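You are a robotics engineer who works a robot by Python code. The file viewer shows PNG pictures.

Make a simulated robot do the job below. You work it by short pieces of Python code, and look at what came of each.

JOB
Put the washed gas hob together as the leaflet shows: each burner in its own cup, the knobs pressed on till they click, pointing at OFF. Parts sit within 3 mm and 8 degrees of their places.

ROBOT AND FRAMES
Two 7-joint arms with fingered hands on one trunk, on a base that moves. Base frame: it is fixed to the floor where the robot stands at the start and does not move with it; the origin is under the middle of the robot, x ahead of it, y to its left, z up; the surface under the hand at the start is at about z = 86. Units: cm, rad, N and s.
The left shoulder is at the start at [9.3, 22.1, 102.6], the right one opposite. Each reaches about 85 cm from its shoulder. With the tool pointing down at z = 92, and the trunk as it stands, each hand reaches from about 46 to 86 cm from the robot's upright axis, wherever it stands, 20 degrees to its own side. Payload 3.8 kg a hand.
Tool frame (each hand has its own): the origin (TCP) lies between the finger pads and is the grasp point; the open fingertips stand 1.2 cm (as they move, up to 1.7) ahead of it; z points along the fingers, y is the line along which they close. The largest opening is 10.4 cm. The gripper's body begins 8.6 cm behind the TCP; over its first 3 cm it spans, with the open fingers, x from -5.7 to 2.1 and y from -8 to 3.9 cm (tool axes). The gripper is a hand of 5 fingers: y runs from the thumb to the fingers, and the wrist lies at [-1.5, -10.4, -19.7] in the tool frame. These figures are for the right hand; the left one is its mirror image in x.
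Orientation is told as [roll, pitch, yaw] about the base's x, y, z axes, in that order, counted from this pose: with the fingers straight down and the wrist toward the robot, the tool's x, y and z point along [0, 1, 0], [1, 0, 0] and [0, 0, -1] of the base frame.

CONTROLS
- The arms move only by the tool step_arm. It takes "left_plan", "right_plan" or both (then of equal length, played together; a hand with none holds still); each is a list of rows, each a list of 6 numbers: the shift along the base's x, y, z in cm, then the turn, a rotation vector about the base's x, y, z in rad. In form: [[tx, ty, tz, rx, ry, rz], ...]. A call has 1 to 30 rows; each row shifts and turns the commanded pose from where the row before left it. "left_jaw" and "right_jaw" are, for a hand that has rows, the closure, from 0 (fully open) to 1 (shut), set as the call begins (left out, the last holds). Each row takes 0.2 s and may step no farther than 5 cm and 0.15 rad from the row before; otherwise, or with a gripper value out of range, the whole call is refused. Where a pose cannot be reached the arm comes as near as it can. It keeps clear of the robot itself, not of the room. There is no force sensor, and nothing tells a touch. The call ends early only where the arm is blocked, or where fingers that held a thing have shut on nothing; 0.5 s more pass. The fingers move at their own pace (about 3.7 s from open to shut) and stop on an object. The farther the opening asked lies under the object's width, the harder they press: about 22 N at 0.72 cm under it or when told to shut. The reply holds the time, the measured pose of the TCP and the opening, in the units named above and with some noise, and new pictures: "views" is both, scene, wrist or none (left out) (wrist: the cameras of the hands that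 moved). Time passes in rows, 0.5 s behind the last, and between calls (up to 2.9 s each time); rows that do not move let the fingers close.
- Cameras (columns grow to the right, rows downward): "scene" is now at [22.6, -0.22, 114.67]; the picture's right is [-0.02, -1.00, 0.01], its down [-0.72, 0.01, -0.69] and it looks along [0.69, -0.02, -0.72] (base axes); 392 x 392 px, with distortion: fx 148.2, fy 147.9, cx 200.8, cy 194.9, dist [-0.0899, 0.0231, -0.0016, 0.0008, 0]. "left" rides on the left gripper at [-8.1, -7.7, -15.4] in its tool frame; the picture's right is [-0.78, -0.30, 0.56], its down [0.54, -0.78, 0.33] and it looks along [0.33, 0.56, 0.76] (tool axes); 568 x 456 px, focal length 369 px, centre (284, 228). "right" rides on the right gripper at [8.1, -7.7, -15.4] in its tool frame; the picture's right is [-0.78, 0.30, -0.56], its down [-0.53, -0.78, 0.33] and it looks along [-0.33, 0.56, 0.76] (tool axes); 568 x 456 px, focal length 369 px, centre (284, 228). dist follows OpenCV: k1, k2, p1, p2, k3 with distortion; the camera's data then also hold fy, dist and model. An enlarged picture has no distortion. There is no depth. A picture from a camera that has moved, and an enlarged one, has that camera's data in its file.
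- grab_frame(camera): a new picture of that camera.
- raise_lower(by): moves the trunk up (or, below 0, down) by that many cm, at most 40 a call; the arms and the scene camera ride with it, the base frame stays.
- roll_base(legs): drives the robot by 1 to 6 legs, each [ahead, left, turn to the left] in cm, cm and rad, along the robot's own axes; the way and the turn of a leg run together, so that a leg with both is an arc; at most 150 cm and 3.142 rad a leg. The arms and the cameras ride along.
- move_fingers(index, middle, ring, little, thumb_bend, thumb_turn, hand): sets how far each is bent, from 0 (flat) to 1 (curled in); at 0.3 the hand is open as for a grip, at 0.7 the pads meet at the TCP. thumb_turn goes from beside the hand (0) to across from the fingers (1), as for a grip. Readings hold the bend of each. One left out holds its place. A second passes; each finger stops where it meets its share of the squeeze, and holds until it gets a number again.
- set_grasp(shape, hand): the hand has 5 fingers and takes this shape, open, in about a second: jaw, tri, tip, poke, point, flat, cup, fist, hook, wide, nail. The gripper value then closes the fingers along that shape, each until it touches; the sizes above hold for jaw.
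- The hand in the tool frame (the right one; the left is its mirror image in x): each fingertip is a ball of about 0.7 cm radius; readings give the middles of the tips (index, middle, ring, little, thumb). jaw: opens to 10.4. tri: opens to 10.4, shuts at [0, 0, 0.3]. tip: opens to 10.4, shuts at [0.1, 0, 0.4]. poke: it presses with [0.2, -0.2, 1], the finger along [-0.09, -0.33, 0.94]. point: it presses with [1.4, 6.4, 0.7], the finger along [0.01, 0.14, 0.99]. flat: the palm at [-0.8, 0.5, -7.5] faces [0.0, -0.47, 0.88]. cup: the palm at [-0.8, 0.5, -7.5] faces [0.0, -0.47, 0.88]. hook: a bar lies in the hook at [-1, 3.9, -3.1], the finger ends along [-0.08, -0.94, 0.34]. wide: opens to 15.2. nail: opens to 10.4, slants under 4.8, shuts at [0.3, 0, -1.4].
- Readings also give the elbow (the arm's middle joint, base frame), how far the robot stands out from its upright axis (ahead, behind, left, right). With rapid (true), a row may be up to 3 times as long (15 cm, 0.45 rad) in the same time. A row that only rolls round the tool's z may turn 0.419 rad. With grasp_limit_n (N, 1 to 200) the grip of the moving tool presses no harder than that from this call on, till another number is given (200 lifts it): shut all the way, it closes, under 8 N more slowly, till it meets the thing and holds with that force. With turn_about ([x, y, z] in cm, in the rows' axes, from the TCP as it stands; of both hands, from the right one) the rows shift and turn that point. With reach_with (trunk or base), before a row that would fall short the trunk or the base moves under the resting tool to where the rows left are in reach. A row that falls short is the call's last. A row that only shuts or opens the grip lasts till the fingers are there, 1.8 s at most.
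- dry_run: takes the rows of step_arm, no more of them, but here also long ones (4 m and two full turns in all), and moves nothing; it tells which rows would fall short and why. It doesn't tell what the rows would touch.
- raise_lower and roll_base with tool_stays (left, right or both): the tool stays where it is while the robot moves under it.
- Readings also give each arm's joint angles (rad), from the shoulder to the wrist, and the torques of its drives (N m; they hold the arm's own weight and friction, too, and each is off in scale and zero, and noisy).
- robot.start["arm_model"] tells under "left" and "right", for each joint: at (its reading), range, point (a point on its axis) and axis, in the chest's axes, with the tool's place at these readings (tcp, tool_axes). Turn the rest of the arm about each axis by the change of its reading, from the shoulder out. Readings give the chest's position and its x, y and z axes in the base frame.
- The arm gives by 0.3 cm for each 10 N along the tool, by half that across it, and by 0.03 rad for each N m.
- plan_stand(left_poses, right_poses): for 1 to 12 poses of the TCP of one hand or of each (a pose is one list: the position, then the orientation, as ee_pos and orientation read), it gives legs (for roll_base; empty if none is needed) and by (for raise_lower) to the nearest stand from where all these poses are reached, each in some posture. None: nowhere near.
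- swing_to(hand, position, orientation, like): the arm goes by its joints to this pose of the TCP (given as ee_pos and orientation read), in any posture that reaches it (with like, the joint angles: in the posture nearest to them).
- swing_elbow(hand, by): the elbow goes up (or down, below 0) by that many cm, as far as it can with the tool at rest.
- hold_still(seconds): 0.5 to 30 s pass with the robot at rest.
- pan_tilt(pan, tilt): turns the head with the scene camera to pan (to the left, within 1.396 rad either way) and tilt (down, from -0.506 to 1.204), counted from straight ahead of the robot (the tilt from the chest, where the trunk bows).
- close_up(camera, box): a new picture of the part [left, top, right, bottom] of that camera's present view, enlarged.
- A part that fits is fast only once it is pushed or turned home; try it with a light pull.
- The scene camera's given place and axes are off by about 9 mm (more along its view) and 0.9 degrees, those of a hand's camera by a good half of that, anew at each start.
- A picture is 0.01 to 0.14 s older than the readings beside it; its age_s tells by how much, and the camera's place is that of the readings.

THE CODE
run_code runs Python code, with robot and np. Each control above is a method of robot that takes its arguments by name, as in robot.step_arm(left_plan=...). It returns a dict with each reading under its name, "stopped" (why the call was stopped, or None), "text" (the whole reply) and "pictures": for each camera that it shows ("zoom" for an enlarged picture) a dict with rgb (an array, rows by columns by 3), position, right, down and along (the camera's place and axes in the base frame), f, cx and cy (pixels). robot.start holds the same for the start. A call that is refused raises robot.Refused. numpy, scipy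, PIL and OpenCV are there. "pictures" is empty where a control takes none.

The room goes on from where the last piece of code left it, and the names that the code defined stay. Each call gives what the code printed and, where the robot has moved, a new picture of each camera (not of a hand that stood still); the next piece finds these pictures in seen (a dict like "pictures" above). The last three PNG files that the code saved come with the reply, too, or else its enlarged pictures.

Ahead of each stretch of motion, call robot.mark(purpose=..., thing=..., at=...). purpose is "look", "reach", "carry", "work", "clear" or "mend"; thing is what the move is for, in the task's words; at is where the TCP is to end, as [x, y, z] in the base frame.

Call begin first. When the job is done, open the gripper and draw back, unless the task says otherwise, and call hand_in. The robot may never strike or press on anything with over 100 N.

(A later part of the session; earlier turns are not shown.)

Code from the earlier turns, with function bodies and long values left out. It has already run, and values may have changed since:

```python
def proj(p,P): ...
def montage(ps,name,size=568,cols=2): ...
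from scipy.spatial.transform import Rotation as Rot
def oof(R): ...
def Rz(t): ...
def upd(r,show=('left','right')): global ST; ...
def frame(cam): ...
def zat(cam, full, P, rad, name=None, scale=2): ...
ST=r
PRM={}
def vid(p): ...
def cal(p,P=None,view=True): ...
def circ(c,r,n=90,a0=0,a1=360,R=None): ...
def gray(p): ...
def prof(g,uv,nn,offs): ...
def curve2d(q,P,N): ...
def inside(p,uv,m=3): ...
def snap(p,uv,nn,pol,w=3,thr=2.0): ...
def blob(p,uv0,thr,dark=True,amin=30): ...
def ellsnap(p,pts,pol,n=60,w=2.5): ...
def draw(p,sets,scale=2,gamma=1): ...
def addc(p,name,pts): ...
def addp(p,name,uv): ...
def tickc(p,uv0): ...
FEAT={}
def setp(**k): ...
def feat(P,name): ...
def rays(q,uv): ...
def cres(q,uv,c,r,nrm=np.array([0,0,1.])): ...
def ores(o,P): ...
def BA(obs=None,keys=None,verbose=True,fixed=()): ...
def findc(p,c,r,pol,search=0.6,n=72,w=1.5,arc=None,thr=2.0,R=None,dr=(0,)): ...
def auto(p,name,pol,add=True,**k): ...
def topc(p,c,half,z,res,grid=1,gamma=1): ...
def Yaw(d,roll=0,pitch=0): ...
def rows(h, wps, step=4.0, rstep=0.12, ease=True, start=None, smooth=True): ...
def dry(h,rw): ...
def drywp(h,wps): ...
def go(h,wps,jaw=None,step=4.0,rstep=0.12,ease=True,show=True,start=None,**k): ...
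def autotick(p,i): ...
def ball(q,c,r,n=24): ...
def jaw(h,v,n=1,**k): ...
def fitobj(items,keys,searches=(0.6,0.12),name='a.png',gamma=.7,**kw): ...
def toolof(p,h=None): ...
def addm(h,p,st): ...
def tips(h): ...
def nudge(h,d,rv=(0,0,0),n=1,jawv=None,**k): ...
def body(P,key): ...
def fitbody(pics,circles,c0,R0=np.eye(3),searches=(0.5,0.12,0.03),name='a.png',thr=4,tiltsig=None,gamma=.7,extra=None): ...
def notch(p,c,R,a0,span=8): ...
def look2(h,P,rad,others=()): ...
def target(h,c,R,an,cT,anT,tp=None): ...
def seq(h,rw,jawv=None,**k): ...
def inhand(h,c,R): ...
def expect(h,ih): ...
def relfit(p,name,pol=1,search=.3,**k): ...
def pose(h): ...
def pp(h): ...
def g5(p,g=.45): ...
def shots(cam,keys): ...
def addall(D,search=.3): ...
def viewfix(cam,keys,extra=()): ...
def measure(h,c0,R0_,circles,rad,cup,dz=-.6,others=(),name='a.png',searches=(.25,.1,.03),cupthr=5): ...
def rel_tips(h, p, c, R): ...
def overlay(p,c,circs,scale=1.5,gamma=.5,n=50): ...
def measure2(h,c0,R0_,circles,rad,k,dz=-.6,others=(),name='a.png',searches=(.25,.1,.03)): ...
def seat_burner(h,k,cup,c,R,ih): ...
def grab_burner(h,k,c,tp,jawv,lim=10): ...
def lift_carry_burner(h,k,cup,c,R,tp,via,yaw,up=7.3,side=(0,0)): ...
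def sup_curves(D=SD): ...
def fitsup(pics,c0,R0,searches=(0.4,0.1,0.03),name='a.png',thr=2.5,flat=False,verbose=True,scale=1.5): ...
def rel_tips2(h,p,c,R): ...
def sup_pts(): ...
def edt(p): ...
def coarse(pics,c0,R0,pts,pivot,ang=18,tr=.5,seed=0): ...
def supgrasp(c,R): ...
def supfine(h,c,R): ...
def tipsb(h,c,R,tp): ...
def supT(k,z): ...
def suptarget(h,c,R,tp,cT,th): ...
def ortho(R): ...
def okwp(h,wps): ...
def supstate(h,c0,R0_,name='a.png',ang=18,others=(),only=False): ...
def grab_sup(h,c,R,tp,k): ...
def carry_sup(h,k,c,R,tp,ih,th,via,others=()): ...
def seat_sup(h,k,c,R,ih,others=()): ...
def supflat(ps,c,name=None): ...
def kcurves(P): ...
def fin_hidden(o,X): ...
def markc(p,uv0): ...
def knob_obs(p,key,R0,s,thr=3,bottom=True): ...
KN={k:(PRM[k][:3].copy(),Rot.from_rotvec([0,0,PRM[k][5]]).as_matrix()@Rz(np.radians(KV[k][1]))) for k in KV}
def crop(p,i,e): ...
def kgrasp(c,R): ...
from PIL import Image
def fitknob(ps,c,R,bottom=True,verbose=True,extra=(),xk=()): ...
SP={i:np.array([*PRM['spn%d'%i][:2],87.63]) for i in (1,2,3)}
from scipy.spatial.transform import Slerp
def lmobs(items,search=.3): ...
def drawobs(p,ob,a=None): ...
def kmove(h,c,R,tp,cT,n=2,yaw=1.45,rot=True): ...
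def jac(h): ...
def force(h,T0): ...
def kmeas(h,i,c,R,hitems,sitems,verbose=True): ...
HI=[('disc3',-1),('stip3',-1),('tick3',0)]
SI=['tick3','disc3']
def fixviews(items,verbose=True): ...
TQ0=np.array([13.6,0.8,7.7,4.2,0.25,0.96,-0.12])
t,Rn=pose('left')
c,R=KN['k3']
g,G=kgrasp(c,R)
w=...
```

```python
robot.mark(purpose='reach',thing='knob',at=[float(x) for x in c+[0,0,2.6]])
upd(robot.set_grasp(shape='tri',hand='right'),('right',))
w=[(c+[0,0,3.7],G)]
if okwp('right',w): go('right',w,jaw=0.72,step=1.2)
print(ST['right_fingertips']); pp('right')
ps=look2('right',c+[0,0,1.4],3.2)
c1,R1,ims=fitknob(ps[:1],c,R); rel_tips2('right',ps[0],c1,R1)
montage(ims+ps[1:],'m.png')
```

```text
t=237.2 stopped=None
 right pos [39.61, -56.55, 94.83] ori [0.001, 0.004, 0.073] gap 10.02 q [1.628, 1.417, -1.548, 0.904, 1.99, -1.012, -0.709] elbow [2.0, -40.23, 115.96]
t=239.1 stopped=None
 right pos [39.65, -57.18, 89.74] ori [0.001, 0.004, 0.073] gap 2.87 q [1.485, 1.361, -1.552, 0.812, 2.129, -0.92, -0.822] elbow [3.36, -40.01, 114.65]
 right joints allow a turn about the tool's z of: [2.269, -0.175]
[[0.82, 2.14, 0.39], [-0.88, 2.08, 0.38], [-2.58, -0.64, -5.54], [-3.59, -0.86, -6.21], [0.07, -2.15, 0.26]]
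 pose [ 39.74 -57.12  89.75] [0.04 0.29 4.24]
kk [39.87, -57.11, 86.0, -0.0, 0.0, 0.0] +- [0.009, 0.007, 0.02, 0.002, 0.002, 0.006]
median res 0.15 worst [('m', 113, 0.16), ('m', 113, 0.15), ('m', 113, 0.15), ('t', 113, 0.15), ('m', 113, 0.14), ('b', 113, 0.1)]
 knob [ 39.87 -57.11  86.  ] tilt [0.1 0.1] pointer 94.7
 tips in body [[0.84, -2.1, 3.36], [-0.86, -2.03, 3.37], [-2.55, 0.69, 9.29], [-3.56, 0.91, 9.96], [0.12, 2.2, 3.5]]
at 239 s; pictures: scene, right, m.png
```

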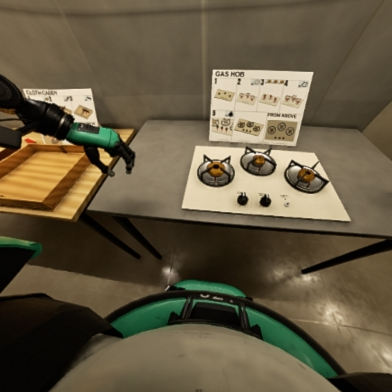

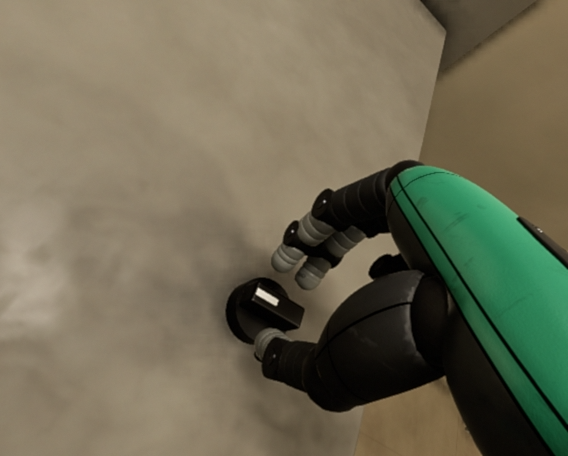

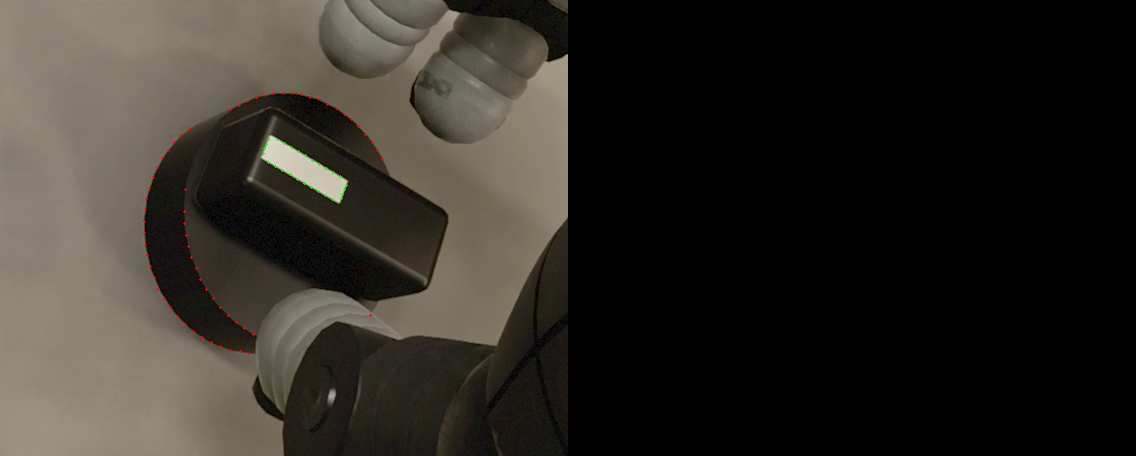

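```python
d=R1@np.array([-0.03,-0.05,-1.12])
seq('right',[d*.6,d*.4])
ps=look2('right',c+[0,0,1.4],3.2)
c1,R1,ims=fitknob(ps[:1],c1,R1,verbose=False); tp=rel_tips2('right',ps[0],c1,R1)
L=((tp[0]+np.array(ST['right_fingertips'])@tp[1].T-c1)@R1)[[0,1,4]]
if 2.12<L[:,2].mean()<2.42:
    seq('right',[[0,0,0]],jawv=1.0,grasp_limit_n=18)
    print(ST['right_fingertips'],ST['right_bend'])
    ps=look2('right',c+[0,0,1.4],3.2)
    c1,R1,ims=fitknob(ps[:1],c1,R1); tp=rel_tips2('right',ps[0],c1,R1)
montage(ims+ps[1:],'m.png')
```

```text
t=240.4 stopped=None
 right pos [39.69, -57.34, 88.71] ori [0.001, 0.004, 0.073] gap 2.88 q [1.454, 1.347, -1.548, 0.785, 2.161, -0.906, -0.852] elbow [4.01, -39.36, 114.39]
 right joints allow a turn about the tool's z of: [2.269, -0.175]
 pose [ 39.7  -57.32  88.72] [0.02 0.23 4.21]
 knob [ 39.83 -57.11  86.02] tilt [0.  0.1] pointer 94.7
 tips in body [[0.62, -2.01, 2.32], [-1.15, -2.01, 2.33], [-2.75, 0.78, 8.25], [-3.76, 1.01, 8.92], [-0.09, 2.29, 2.46]]
t=242.1 stopped=None
 right pos [39.69, -57.32, 88.72] ori [0.001, 0.004, 0.073] gap 0.68 q [1.454, 1.347, -1.548, 0.785, 2.161, -0.906, -0.852] elbow [4.01, -39.36, 114.39]
 right joints allow a turn about the tool's z of: [2.269, -0.175]
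 pose [ 39.7  -57.3   88.73] [0.02 0.23 4.22]
[[1.02, 0.8, 0.37], [-0.93, 0.91, 0.38], [-2.46, -0.73, -6.04], [-3.58, -0.66, -6.67], [0.03, -1.39, 0.38]] [0.68, 0.68, 0.98, 1.0, 0.66, 1.0]
kk [39.42, -57.18, 86.08, -0.01, 0.03, 0.08] +- [0.009, 0.007, 0.02, 0.002, 0.003, 0.006]
median res 0.22 worst [('m', 114, 0.42), ('m', 114, 0.3), ('t', 114, 0.3), ('m', 114, 0.14), ('m', 114, 0.14), ('b', 114, 0.14)]
 knob [ 39.42 -57.18  86.08] tilt [1.5 0.8] pointer 99.3
 tips in body [[0.77, -1.08, 2.33], [-1.18, -1.02, 2.3], [-2.62, 0.9, 8.66], [-3.75, 0.94, 9.28], [-0.02, 1.19, 2.26]]
at 242 s; pictures: scene, right, m.png
```

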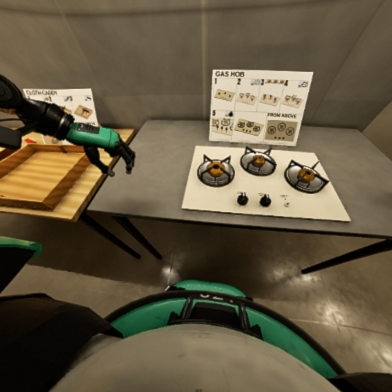

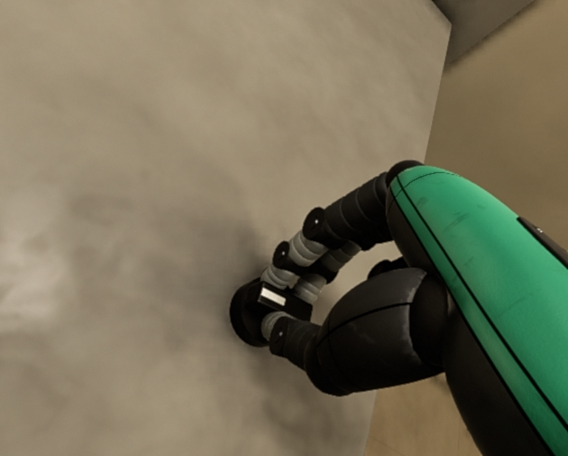

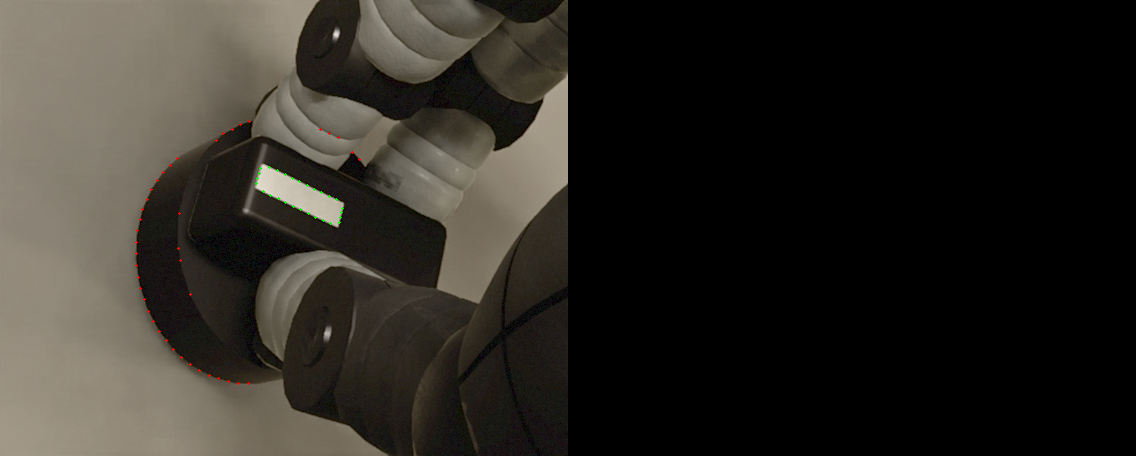

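```python
T,Q=suptarget('right',c1,R1,tp,SP[3]+[0,0,2.3],1.45)
print(T,np.degrees(oof(Q)))
KH=(tp[1].T@(c1-tp[0]),tp[1].T@R1)
t,Rn=pose('right')
sl=Slerp([0,1],Rot.from_matrix([Rn,Q]))
w=[(t+[0,.3,2.5],None),([41,-48,96],sl(.22).as_matrix()),([39.5,-28,97.5],sl(.68).as_matrix()),(T+[1,-2.2,3],Q),(T,Q)]
robot.mark(purpose='carry',thing='knob',at=[float(x) for x in T-[0,0,2.3]])
if okwp('right',w+[(T-[0,0,3.2],Rz(np.radians(-1.5))@Q)]):
    go('right',w,step=3.5)
    t,Rn=pp('right'); c2=t+Rn@KH[0]; R2=Rn@KH[1]
    ps=look2('right',c2+[0,0,.3],3.4); montage(ps,'m.png')
```

```text
[ 32.29065234 -12.37607253  92.59816015] [  0.6678581   -1.29000061 -93.55952542]
t=246.2 stopped=None
 right pos [32.39, -12.31, 92.52] ori [0.011, -0.027, -1.627] gap 0.68 q [1.983, 0.733, -2.021, 2.007, 1.461, -1.895, 2.843] elbow [17.69, -29.42, 121.84]
 right joints allow a turn about the tool's z of: [0.175, -5.585]
 pose [ 32.32 -12.22  92.57] [  0.53  -1.58 -93.19]
at 246 s; pictures: scene, right, m.png
```

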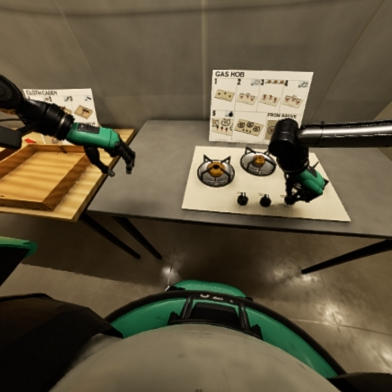

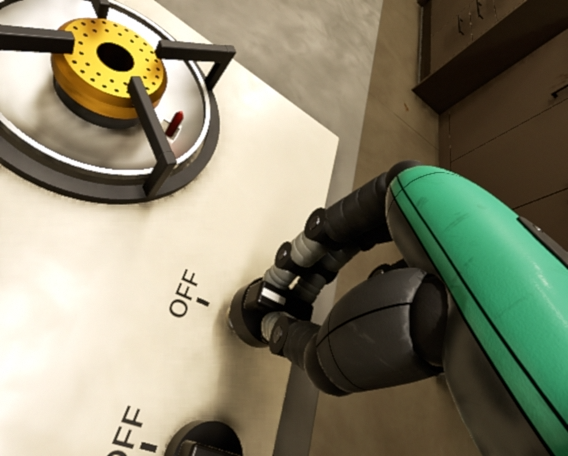

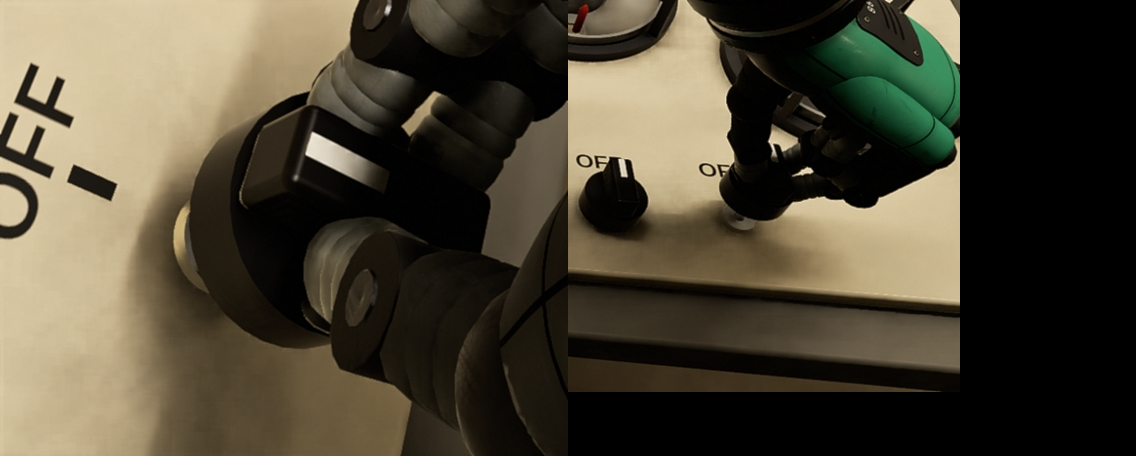

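```python
def kmeas3(c,R,verbose=True):
    h='right'; ps=look2(h,c+[0.3,0,.3],3.8); f=frame(h); f['cam']=h
    p2=zat(h,cal(f),feat(PRM,'tick2')[0],1.5); fs=frame('scene'); fs['cam']='scene'; s2=zat('scene',cal(fs),(SP[2]+SP[1])/2+[0,0,1],3); s2['vid']=vid(ps[1])
    it=[(ps[0],'tick3',0)]
    if p2:
        p2['vid']=vid(ps[0]); u=proj(cal(p2),feat(PRM,'tick2')[0])[0]
        if u[1]<410: it.append((p2,'tick2',0))
    ob,vk=fixviews(it,False)
    sk='v%d'%vid(s2); PRM[sk]=np.zeros(6); PRM['kf2']=np.r_[SP[2],0,0,0.]; PRM['kf1']=np.r_[SP[1],0,0,0.]
    for s in (.1,.03):
        o2=knob_obs(s2,'kf2',Rz(np.radians(.8)),s,3,False)+knob_obs(s2,'kf1',Rz(np.radians(1.1)),s,3,False); BA(o2,[sk],verbose=False)
    ob=ob+o2
    c,R,ims=fitknob(ps,c,R,extra=ob,xk=vk+[sk],verbose=verbose)
    print(' OFF',np.round(c-SP[3],2)); tp=rel_tips2(h,ps[0],c,R); print(' tool',np.round(tp[0],2),'torques',ST[h+'_joint torques'])
    montage([drawobs(ps[0],ob,ims[0]),drawobs(ps[1],ob,ims[1])]+([drawobs(p2,ob)] if p2 else [])+[drawobs(s2,ob)],'m.png')
    return c,R,tp
c2,R2,tp=kmeas3(c2,R2)
```

```text
kk [32.49, -11.93, 89.91, 0.01, 0.0, -0.02] +- [0.009, 0.009, 0.019, 0.003, 0.003, 0.007]
v115 [-0.0821, -0.0426, -0.06, 0.0001, -0.0007, 0.0014] +- 
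v91 [0.0084, 0.0035, 0.0139, -0.0002, -0.0001, -0.0002] +- 
median res 0.14 worst [('m', 91, 0.31), ('m', 115, 0.3), ('m', 115, 0.29), ('t', 115, 0.27), ('m', 115, 0.26), ('m', 91, 0.26), ('t', 91, 0.21), ('m', 91, 0.21)]
 knob [ 32.49 -11.93  89.91] tilt [ 0.4 -0.4] pointer 0.6
 OFF [0.02 0.25 2.28]
 tips in body [[0.62, -1.13, 2.38], [-1.11, -1.02, 2.36], [-2.62, 0.63, 9.13], [-3.92, 0.96, 9.72], [0.0, 1.21, 2.29]]
 tool [ 32.38 -12.11  92.63] torques [11.0, 0.01, 5.96, -1.29, -0.25, -0.5, -0.08]
at 246 s; pictures: m.png
```

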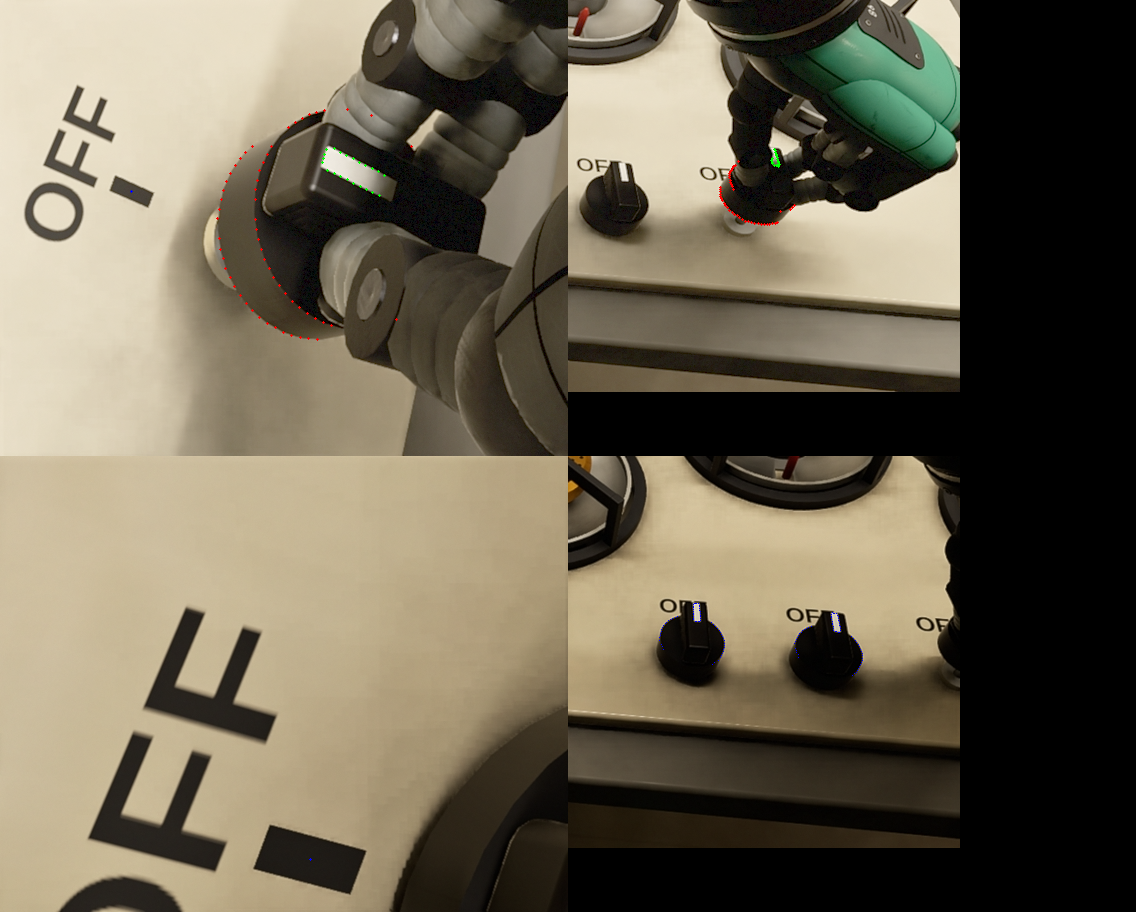

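```python
TQa=np.array(ST['right_joint torques'])
d=np.array([-0.02,-0.21,-0.9,0,0,np.radians(.6)])
seq('right',[d*.6,d*.4])
c2,R2,tp=kmeas3(SP[3]+[0,0,1.35],Rz(np.radians(1.45)))
```

```text
t=247.0 stopped=None
 right pos [32.23, -12.54, 91.57] ori [0.007, -0.026, -1.618] gap 0.68 q [1.965, 0.742, -2.033, 2.012, 1.435, -1.88, 2.838] elbow [17.48, -29.48, 121.6]
 right joints allow a turn about the tool's z of: [0.175, -5.585]
 pose [ 32.26 -12.47  91.6 ] [  0.39  -1.51 -92.69]
kk [32.38, -12.26, 88.91, 0.01, 0.01, -0.0] +- [0.009, 0.012, 0.023, 0.003, 0.003, 0.007]
v116 [0.0124, -0.0134, 0.0203, 0.0007, 0.0006, 0.0007] +- 
v91 [-0.0049, -0.0032, -0.0096, 0.0, 0.0001, 0.0] +- 
median res 0.15000000000000002 worst [('m', 116, 0.35), ('m', 91, 0.29), ('m', 91, 0.25), ('t', 116, 0.24), ('m', 91, 0.23), ('m', 91, 0.23), ('m', 116, 0.2), ('m', 116, 0.2)]
 knob [ 32.38 -12.26  88.91] tilt [ 0.5 -0.4] pointer 1.2
 OFF [-0.09 -0.08  1.28]
 tips in body [[0.62, -1.13, 2.39], [-1.11, -1.01, 2.36], [-2.61, 0.64, 9.14], [-3.91, 0.97, 9.73], [0.01, 1.21, 2.3]]
 tool [ 32.28 -12.44  91.63] torques [12.21, -0.19, 6.17, -0.75, -0.34, -0.67, 0.04]
at 247 s; pictures: scene, right, m.png
```

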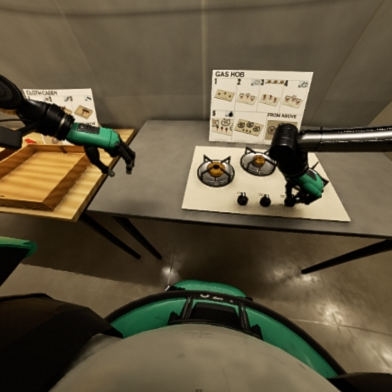

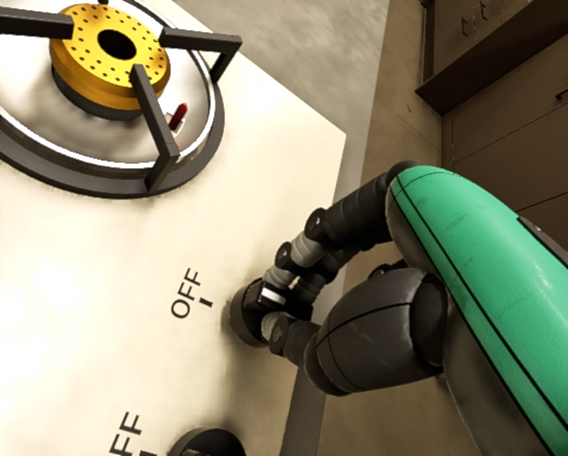

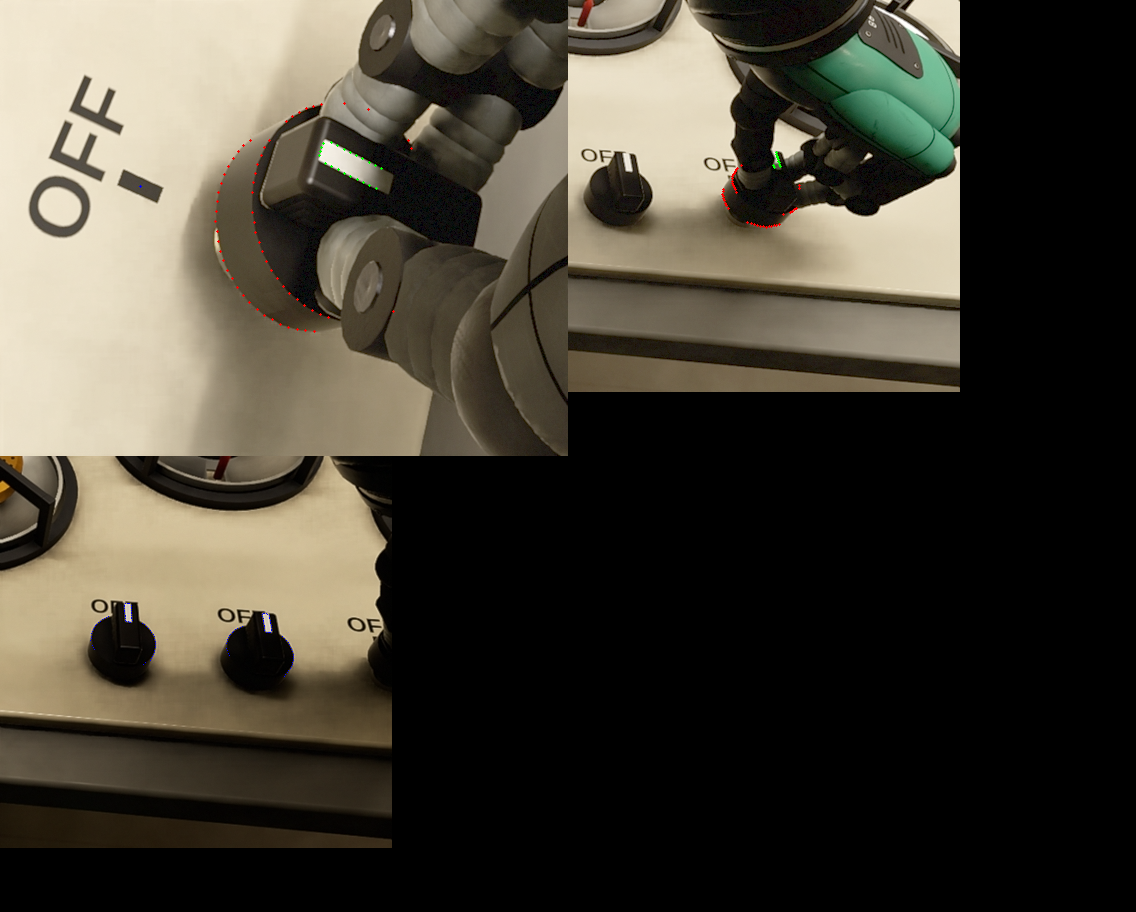

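```python
TQ0=(TQa+np.array(ST['right_joint torques']))/2
seq('right',[[0.06,0.04,-0.03],[0,0,-.15],[0,0,-.27]])
force('right',TQ0)
c2,R2,tp=kmeas3(SP[3]+[0,0,.85],Rz(np.radians(1.45)))
```

```text
t=248.0 stopped=None
 right pos [32.48, -12.5, 91.19] ori [0.009, -0.026, -1.618] gap 0.68 q [1.958, 0.737, -2.035, 2.005, 1.428, -1.874, 2.838] elbow [17.39, -29.4, 121.27]
 right joints allow a turn about the tool's z of: [0.175, -5.585]
 pose [ 32.46 -12.4   91.25] [  0.52  -1.5  -92.67]
 force by hand [ 0.5  0.3 -0.4] (model tcp [ 32.3 -12.5  91.2] )
kk [32.51, -12.22, 88.57, 0.01, 0.0, -0.0] +- [0.009, 0.012, 0.023, 0.004, 0.003, 0.007]
v117 [0.0304, -0.046, 0.0506, 0.0012, 0.001, 0.0007] +- 
v91 [0.0035, -0.004, 0.0111, 0.0003, -0.0, 0.0] +- 
median res 0.17 worst [('m', 91, 0.46), ('m', 117, 0.29), ('m', 117, 0.26), ('m', 91, 0.26), ('m', 91, 0.26), ('m', 91, 0.24), ('m', 117, 0.22), ('m', 91, 0.2)]
 knob [ 32.51 -12.22  88.57] tilt [ 0.3 -0.5] pointer 1.3
 OFF [ 0.05 -0.03  0.94]
 tips in body [[0.63, -1.12, 2.42], [-1.1, -1.0, 2.4], [-2.59, 0.67, 9.17], [-3.89, 1.0, 9.77], [0.02, 1.23, 2.33]]
 tool [ 32.41 -12.39  91.33] torques [11.31, -1.0, 6.07, -1.54, -0.35, -0.54, 0.02]
at 248 s; pictures: scene, right, m.png
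```

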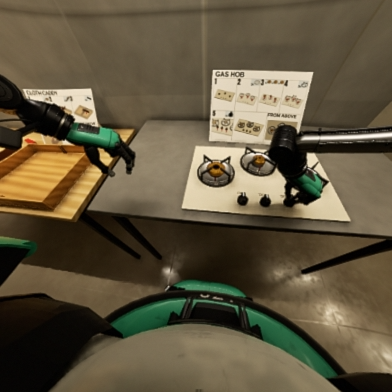

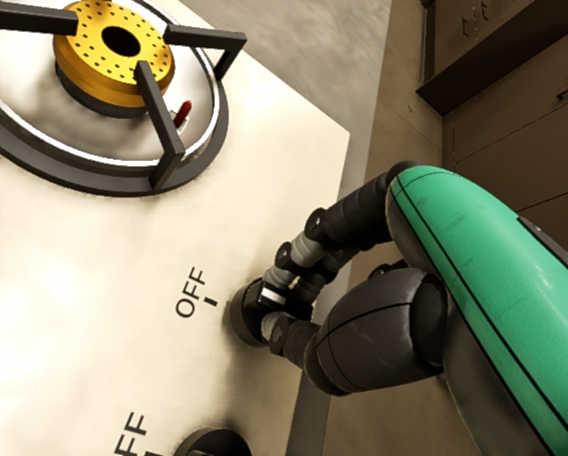

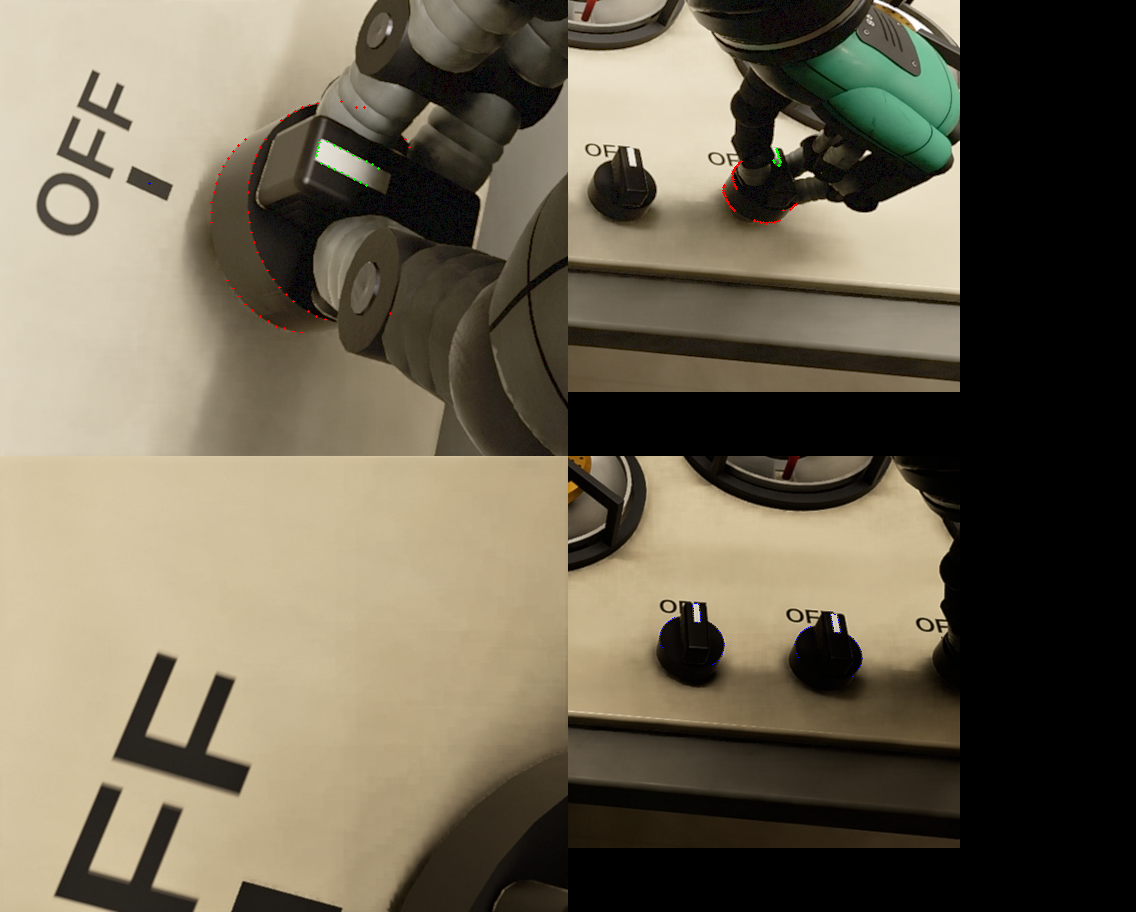

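```python
robot.mark(purpose='work',thing='knob',at=[32.37,-12.37,90.3])
seq('right',[[-.02,.01,-.35],[0,0,-.35],[0,0,-.35],[0,0,-.35],[0,0,-.32],[0,0,0]])
force('right',TQ0)
c2,R2,tp=kmeas3(SP[3],Rz(np.radians(1.45)))
```

```text
t=249.2 stopped=None
 right pos [32.31, -12.41, 90.18] ori [0.014, -0.028, -1.617] gap 0.71 q [1.934, 0.731, -2.042, 1.998, 1.405, -1.859, 2.848] elbow [17.76, -29.37, 120.51]
 right joints allow a turn about the tool's z of: [0.175, -5.585]
 pose [ 32.3  -12.38  90.2 ] [  0.78  -1.63 -92.63]
 force by hand [ -0.1  -0.5 -12.3] (model tcp [ 32.2 -12.5  90.2] )
kk [32.46, -12.17, 87.65, 0.01, -0.0, -0.01] +- [0.009, 0.012, 0.022, 0.003, 0.003, 0.007]
v118 [0.0055, -0.0542, -0.0699, 0.0002, -0.0001, 0.0004] +- 
v111 [0.0153, -0.0074, 0.0309, 0.0003, -0.0, -0.0002] +- 
median res 0.19 worst [('m', 111, 0.72), ('m', 111, 0.47), ('m', 118, 0.34), ('m', 111, 0.32), ('t', 118, 0.29), ('m', 118, 0.28), ('m', 111, 0.26), ('t', 111, 0.23)]
 knob [ 32.46 -12.17  87.65] tilt [-0.2 -0.3] pointer 1.1
 OFF [-0.    0.01  0.02]
 tips in body [[0.68, -1.0, 2.28], [-1.02, -1.13, 2.37], [-2.56, 0.63, 9.08], [-3.86, 0.96, 9.68], [0.02, 1.22, 2.22]]
 tool [ 32.35 -12.35  90.29] torques [7.08, -0.15, 2.67, -0.95, 0.32, 0.56, -0.17]
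at 249 s; pictures: scene, right, m.png
```

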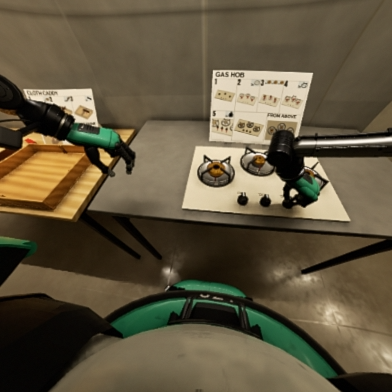

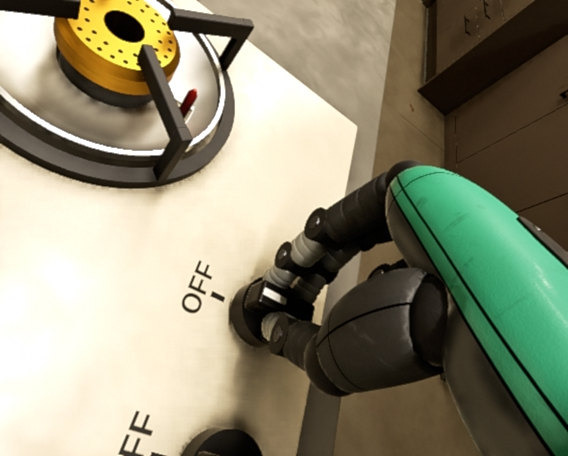

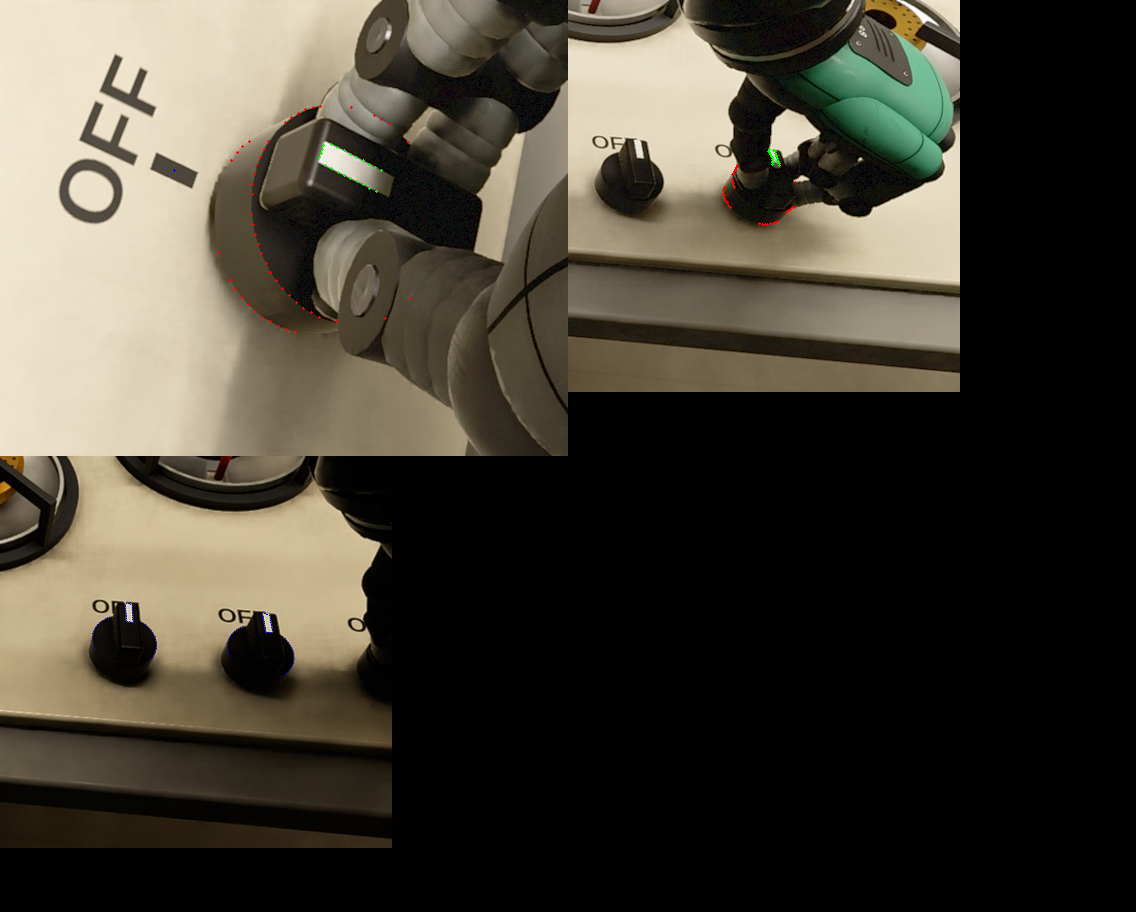

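```python
seq('right',[[0,0,.45],[0,0,.38],[0,0,.26]])
force('right',TQ0)
c2,R2,tp=kmeas3(SP[3],Rz(np.radians(1.45)))
```

```text
t=250.3 stopped=None
 right pos [32.31, -12.47, 90.19] ori [0.007, -0.026, -1.617] gap 0.63 q [1.937, 0.735, -2.037, 2.005, 1.412, -1.868, 2.848] elbow [17.7, -29.86, 120.9]
 right joints allow a turn about the tool's z of: [0.175, -5.585]
 pose [ 32.36 -12.36  90.21] [  0.39  -1.51 -92.65]
 force by hand [-2.5 -1.2  5.4] (model tcp [ 32.3 -12.4  90.2] )
kk [32.45, -12.19, 87.62, 0.0, -0.0, -0.01] +- [0.009, 0.012, 0.022, 0.003, 0.003, 0.007]
v119 [0.1606, -0.0951, -0.0295, 0.0006, 0.0018, -0.0002] +- 
v91 [0.0103, -0.0001, 0.0221, -0.0001, 0.0001, -0.0001] +- 
median res 0.19 worst [('m', 91, 0.5), ('m', 91, 0.34), ('m', 119, 0.33), ('m', 119, 0.32), ('m', 91, 0.28), ('m', 91, 0.25), ('m', 91, 0.24), ('t', 119, 0.22)]
 knob [ 32.45 -12.19  87.62] tilt [-0.2 -0.1] pointer 1.2
 OFF [-0.01 -0.   -0.01]
 tips in body [[0.61, -1.17, 2.41], [-1.08, -1.15, 2.43], [-2.55, 0.59, 9.22], [-3.84, 0.91, 9.83], [-0.01, 1.2, 2.35]]
 tool [ 32.31 -12.37  90.39] torques [12.96, 0.06, 6.61, -1.22, -0.03, -1.56, -0.09]
at 250 s; pictures: scene, m.png
```

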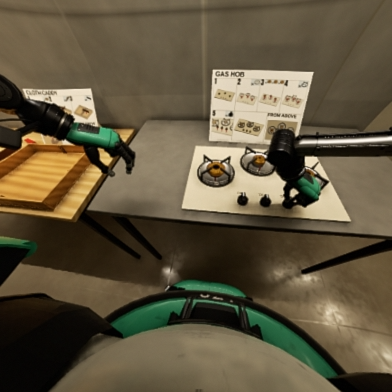

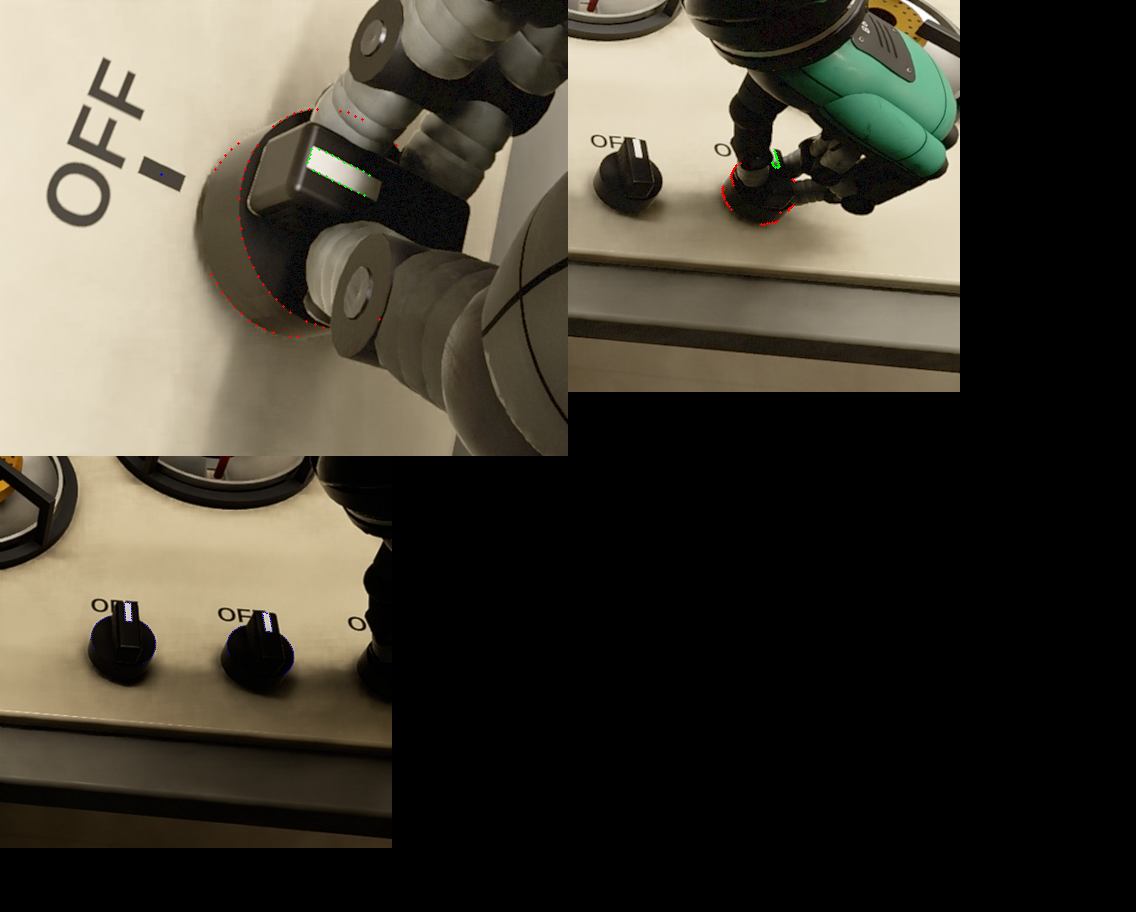

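```python
t,Rn=pose('right')
robot.mark(purpose='clear',thing='knob',at=[36.,-42.,103.])
seq('right',[[0,0,0]],jawv=0.72); print(ST['right_fingertips'])
w=[(t+[0,0,2.5],None),(t+[1,-2.2,6.5],Yaw(-90)),([37.5,-28,101],Yaw(-58)),([36,-42,103],Yaw(-22))]
if ST['right_finger_gap']>2.2 and okwp('right',w): go('right',w,step=3.5)
fs=frame('scene'); fs['cam']='scene'
CU={k:np.r_[PRM['cup'+k],88.8] for k in 'LMR'}
PF={k:zat('scene',cal(fs),CU[k],8.5) for k in 'LMR'}; PF['k']=zat('scene',cal(fs),SP[2]+[0,0,1],9)
Image.fromarray(np.vstack([np.hstack([np.asarray(PF[k]['rgb']) for k in 'LM']),np.hstack([np.asarray(PF[k]['rgb']) for k in 'Rk'])]).astype(np.uint8)).resize((1176,1176),Image.LANCZOS).save('m.png')
print([k for k in FEAT])
```

```text
t=252.0 stopped=None
 right pos [32.21, -12.36, 90.55] ori [0.009, -0.027, -1.618] gap 2.89 q [1.941, 0.737, -2.033, 2.007, 1.415, -1.871, 2.847] elbow [17.88, -29.58, 120.8]
 right joints allow a turn about the tool's z of: [0.175, -5.585]
 pose [ 32.19 -12.33  90.57] [  0.49  -1.52 -92.69]
[[0.88, 2.08, 0.34], [-0.91, 2.24, 0.38], [-2.55, -0.71, -5.64], [-3.6, -0.89, -6.3], [-0.02, -2.35, 0.35]]
t=255.1 stopped=None
 right pos [36.27, -42.03, 103.16] ori [0.006, 0.002, -0.383] gap 2.93 q [2.328, 1.714, -1.953, 1.838, 1.236, -1.269, 0.534] elbow [-5.65, -41.22, 114.71]
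 right joints allow a turn about the tool's z of: [2.443, -2.269]
['cupL_in', 'cupM_in', 'cupR_in', 'tick1', 'tick2', 'tick3', 'burS_h', 'burM_h', 'burL_h', 'trayA_rim', 'trayA_hole', 'trayB_rim', 'trayB_hole', 'trayC_rim', 'trayC_hole', 'trayA2_rim', 'trayA2_hole', 'trayA_out', 'trayA_band', 'burS_t', 'burM_t', 'burL_t', 'trL_rim', 'trM_rim', 'trR_rim', 'buL_t', 'buL_h', 'buM_t', 'buM_h', 'buR_t', 'buR_h', 'disc1', 'stip1', 'disc2', 'stip2', 'disc3', 'stip3']
at 255 s; pictures: scene, right, m.png
```

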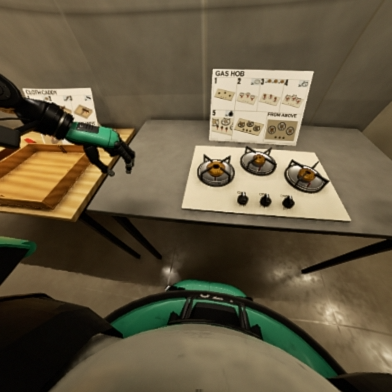

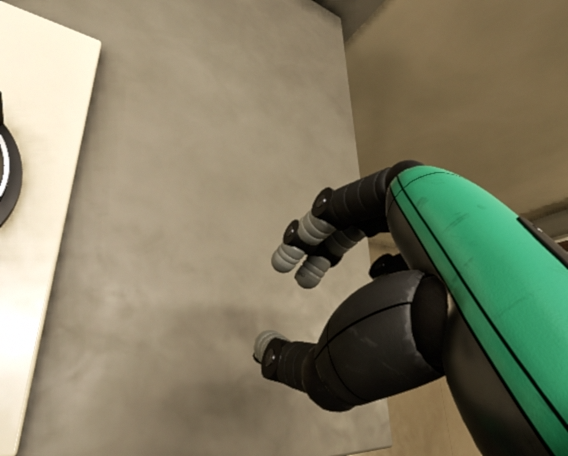

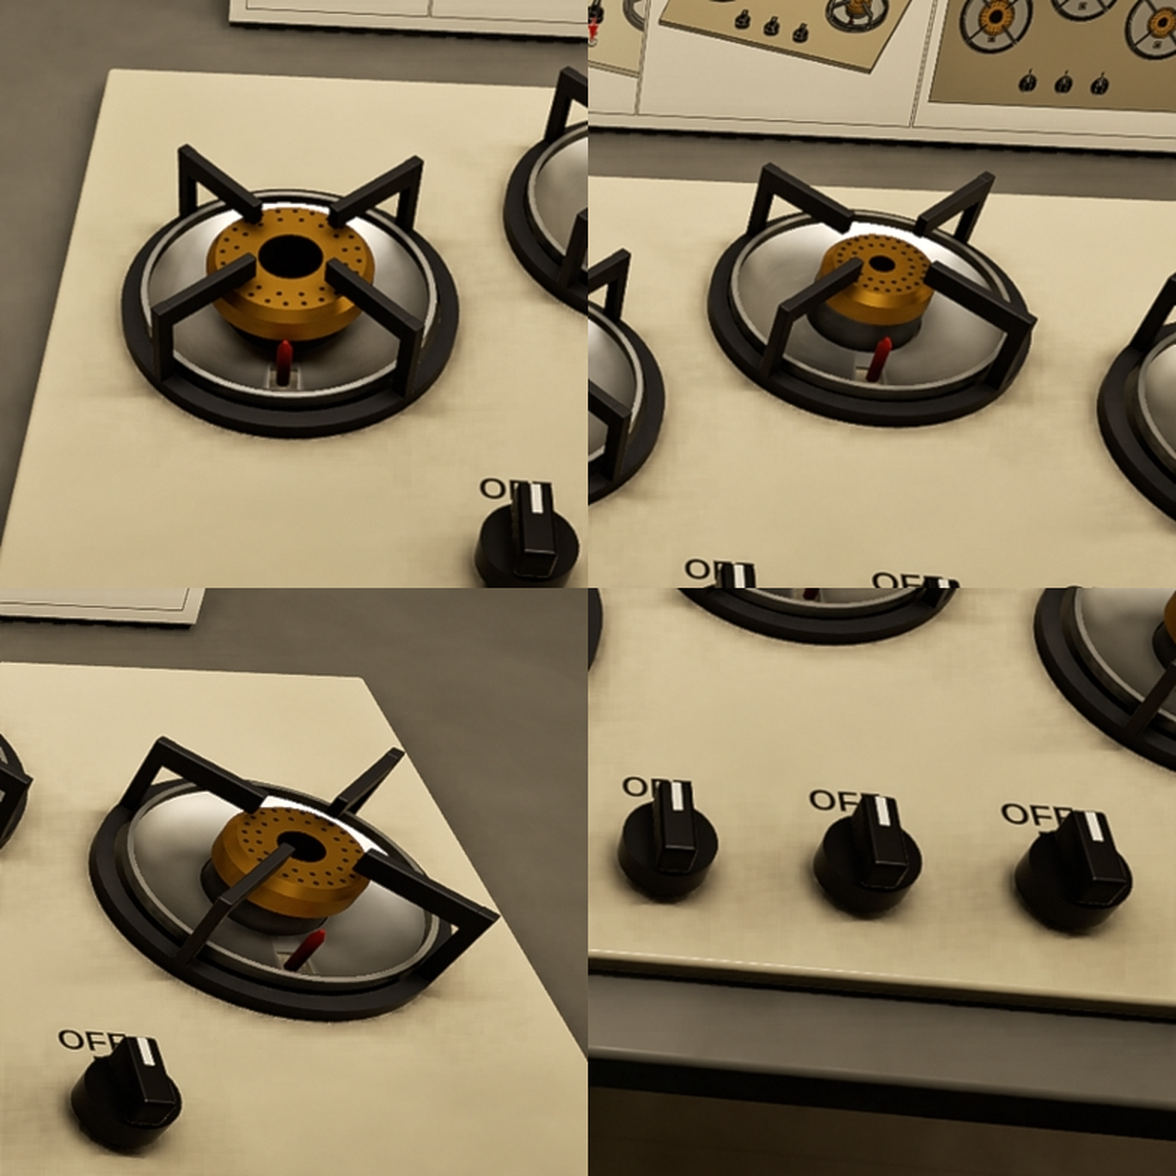

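```python
from scipy.optimize import least_squares
for k in 'LMR':
    x=supflat([PF[k]],CU[k]); print(k,'support off mm',np.round(10*(x-CU[k][:2]),1))
    q=cal(PF[k])
    for nm,pol in(('tr%s_rim'%k,0),('bu%s_h'%k,1)):
        cc,r=feat(PRM,nm); e=findc(PF[k],cc,r,pol,search=.04,thr=5,w=1.2)
        s=least_squares(lambda y:cres(q,e,np.r_[y,cc[2]],r),cc[:2],loss='cauchy',f_scale=.4); print('   ',nm,'off mm',np.round(10*(s.x-CU[k][:2]),1),len(e),round(float(np.median(np.abs(s.fun))),2))
for i in (1,2,3):
    p=zat('scene',cal(fs),SP[i]+[0,0,1],2.5); R0=Rz(np.radians(1.45)); PRM['kk']=np.r_[SP[i],0,0,0.]
    ob=knob_obs(p,'kk',R0,.03,3,False); q=cal(p)
    def res(y):
        P=dict(PRM); P['kk']=np.r_[y[:2],87.63,0,0,y[2]]; return np.concatenate([o['fn'](q,P) for o in ob])
    s=least_squares(res,np.r_[SP[i][:2],0],loss='cauchy',f_scale=.5); print('knob',i,'off mm',np.round(10*(s.x[:2]-SP[i][:2]),1),'deg',round(np.degrees(s.x[2]),1))
z=robot.close_up(camera='scene',box=[205,62,319,150])['pictures']['zoom']
Image.fromarray(np.asarray(z['rgb']).astype(np.uint8)).resize((int(z['rgb'].shape[1]*2.5),int(z['rgb'].shape[0]*2.5)),Image.LANCZOS).save('a.png')
```

```text
scene [44.71 12.64] 60 72 0.1
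L support off mm [-0.9 -0. ]
    trL_rim off mm [0.1 0.9] 59 0.11
    buL_h off mm [0.  0.6] 72 0.17
   scene [52.19 -4.25] 59 72 0.11
M support off mm [-0.6 -0.9]
    trM_rim off mm [-0.5 -0.2] 55 0.08
    buM_h off mm [-0.4 -0.8] 72 0.07
   scene [ 45.72 -21.27] 45 72 0.12
R support off mm [0.2 0.6]
    trR_rim off mm [ 1.4 -1.2] 53 0.1
    buR_h off mm [ 0.4 -1. ] 66 0.08
knob 1 off mm [0. 0.] deg -0.2
knob 2 off mm [-0.1 -0.1] deg -1.0
knob 3 off mm [-0.2 -0.1] deg -0.7
at 255 s; pictures: a.png
```

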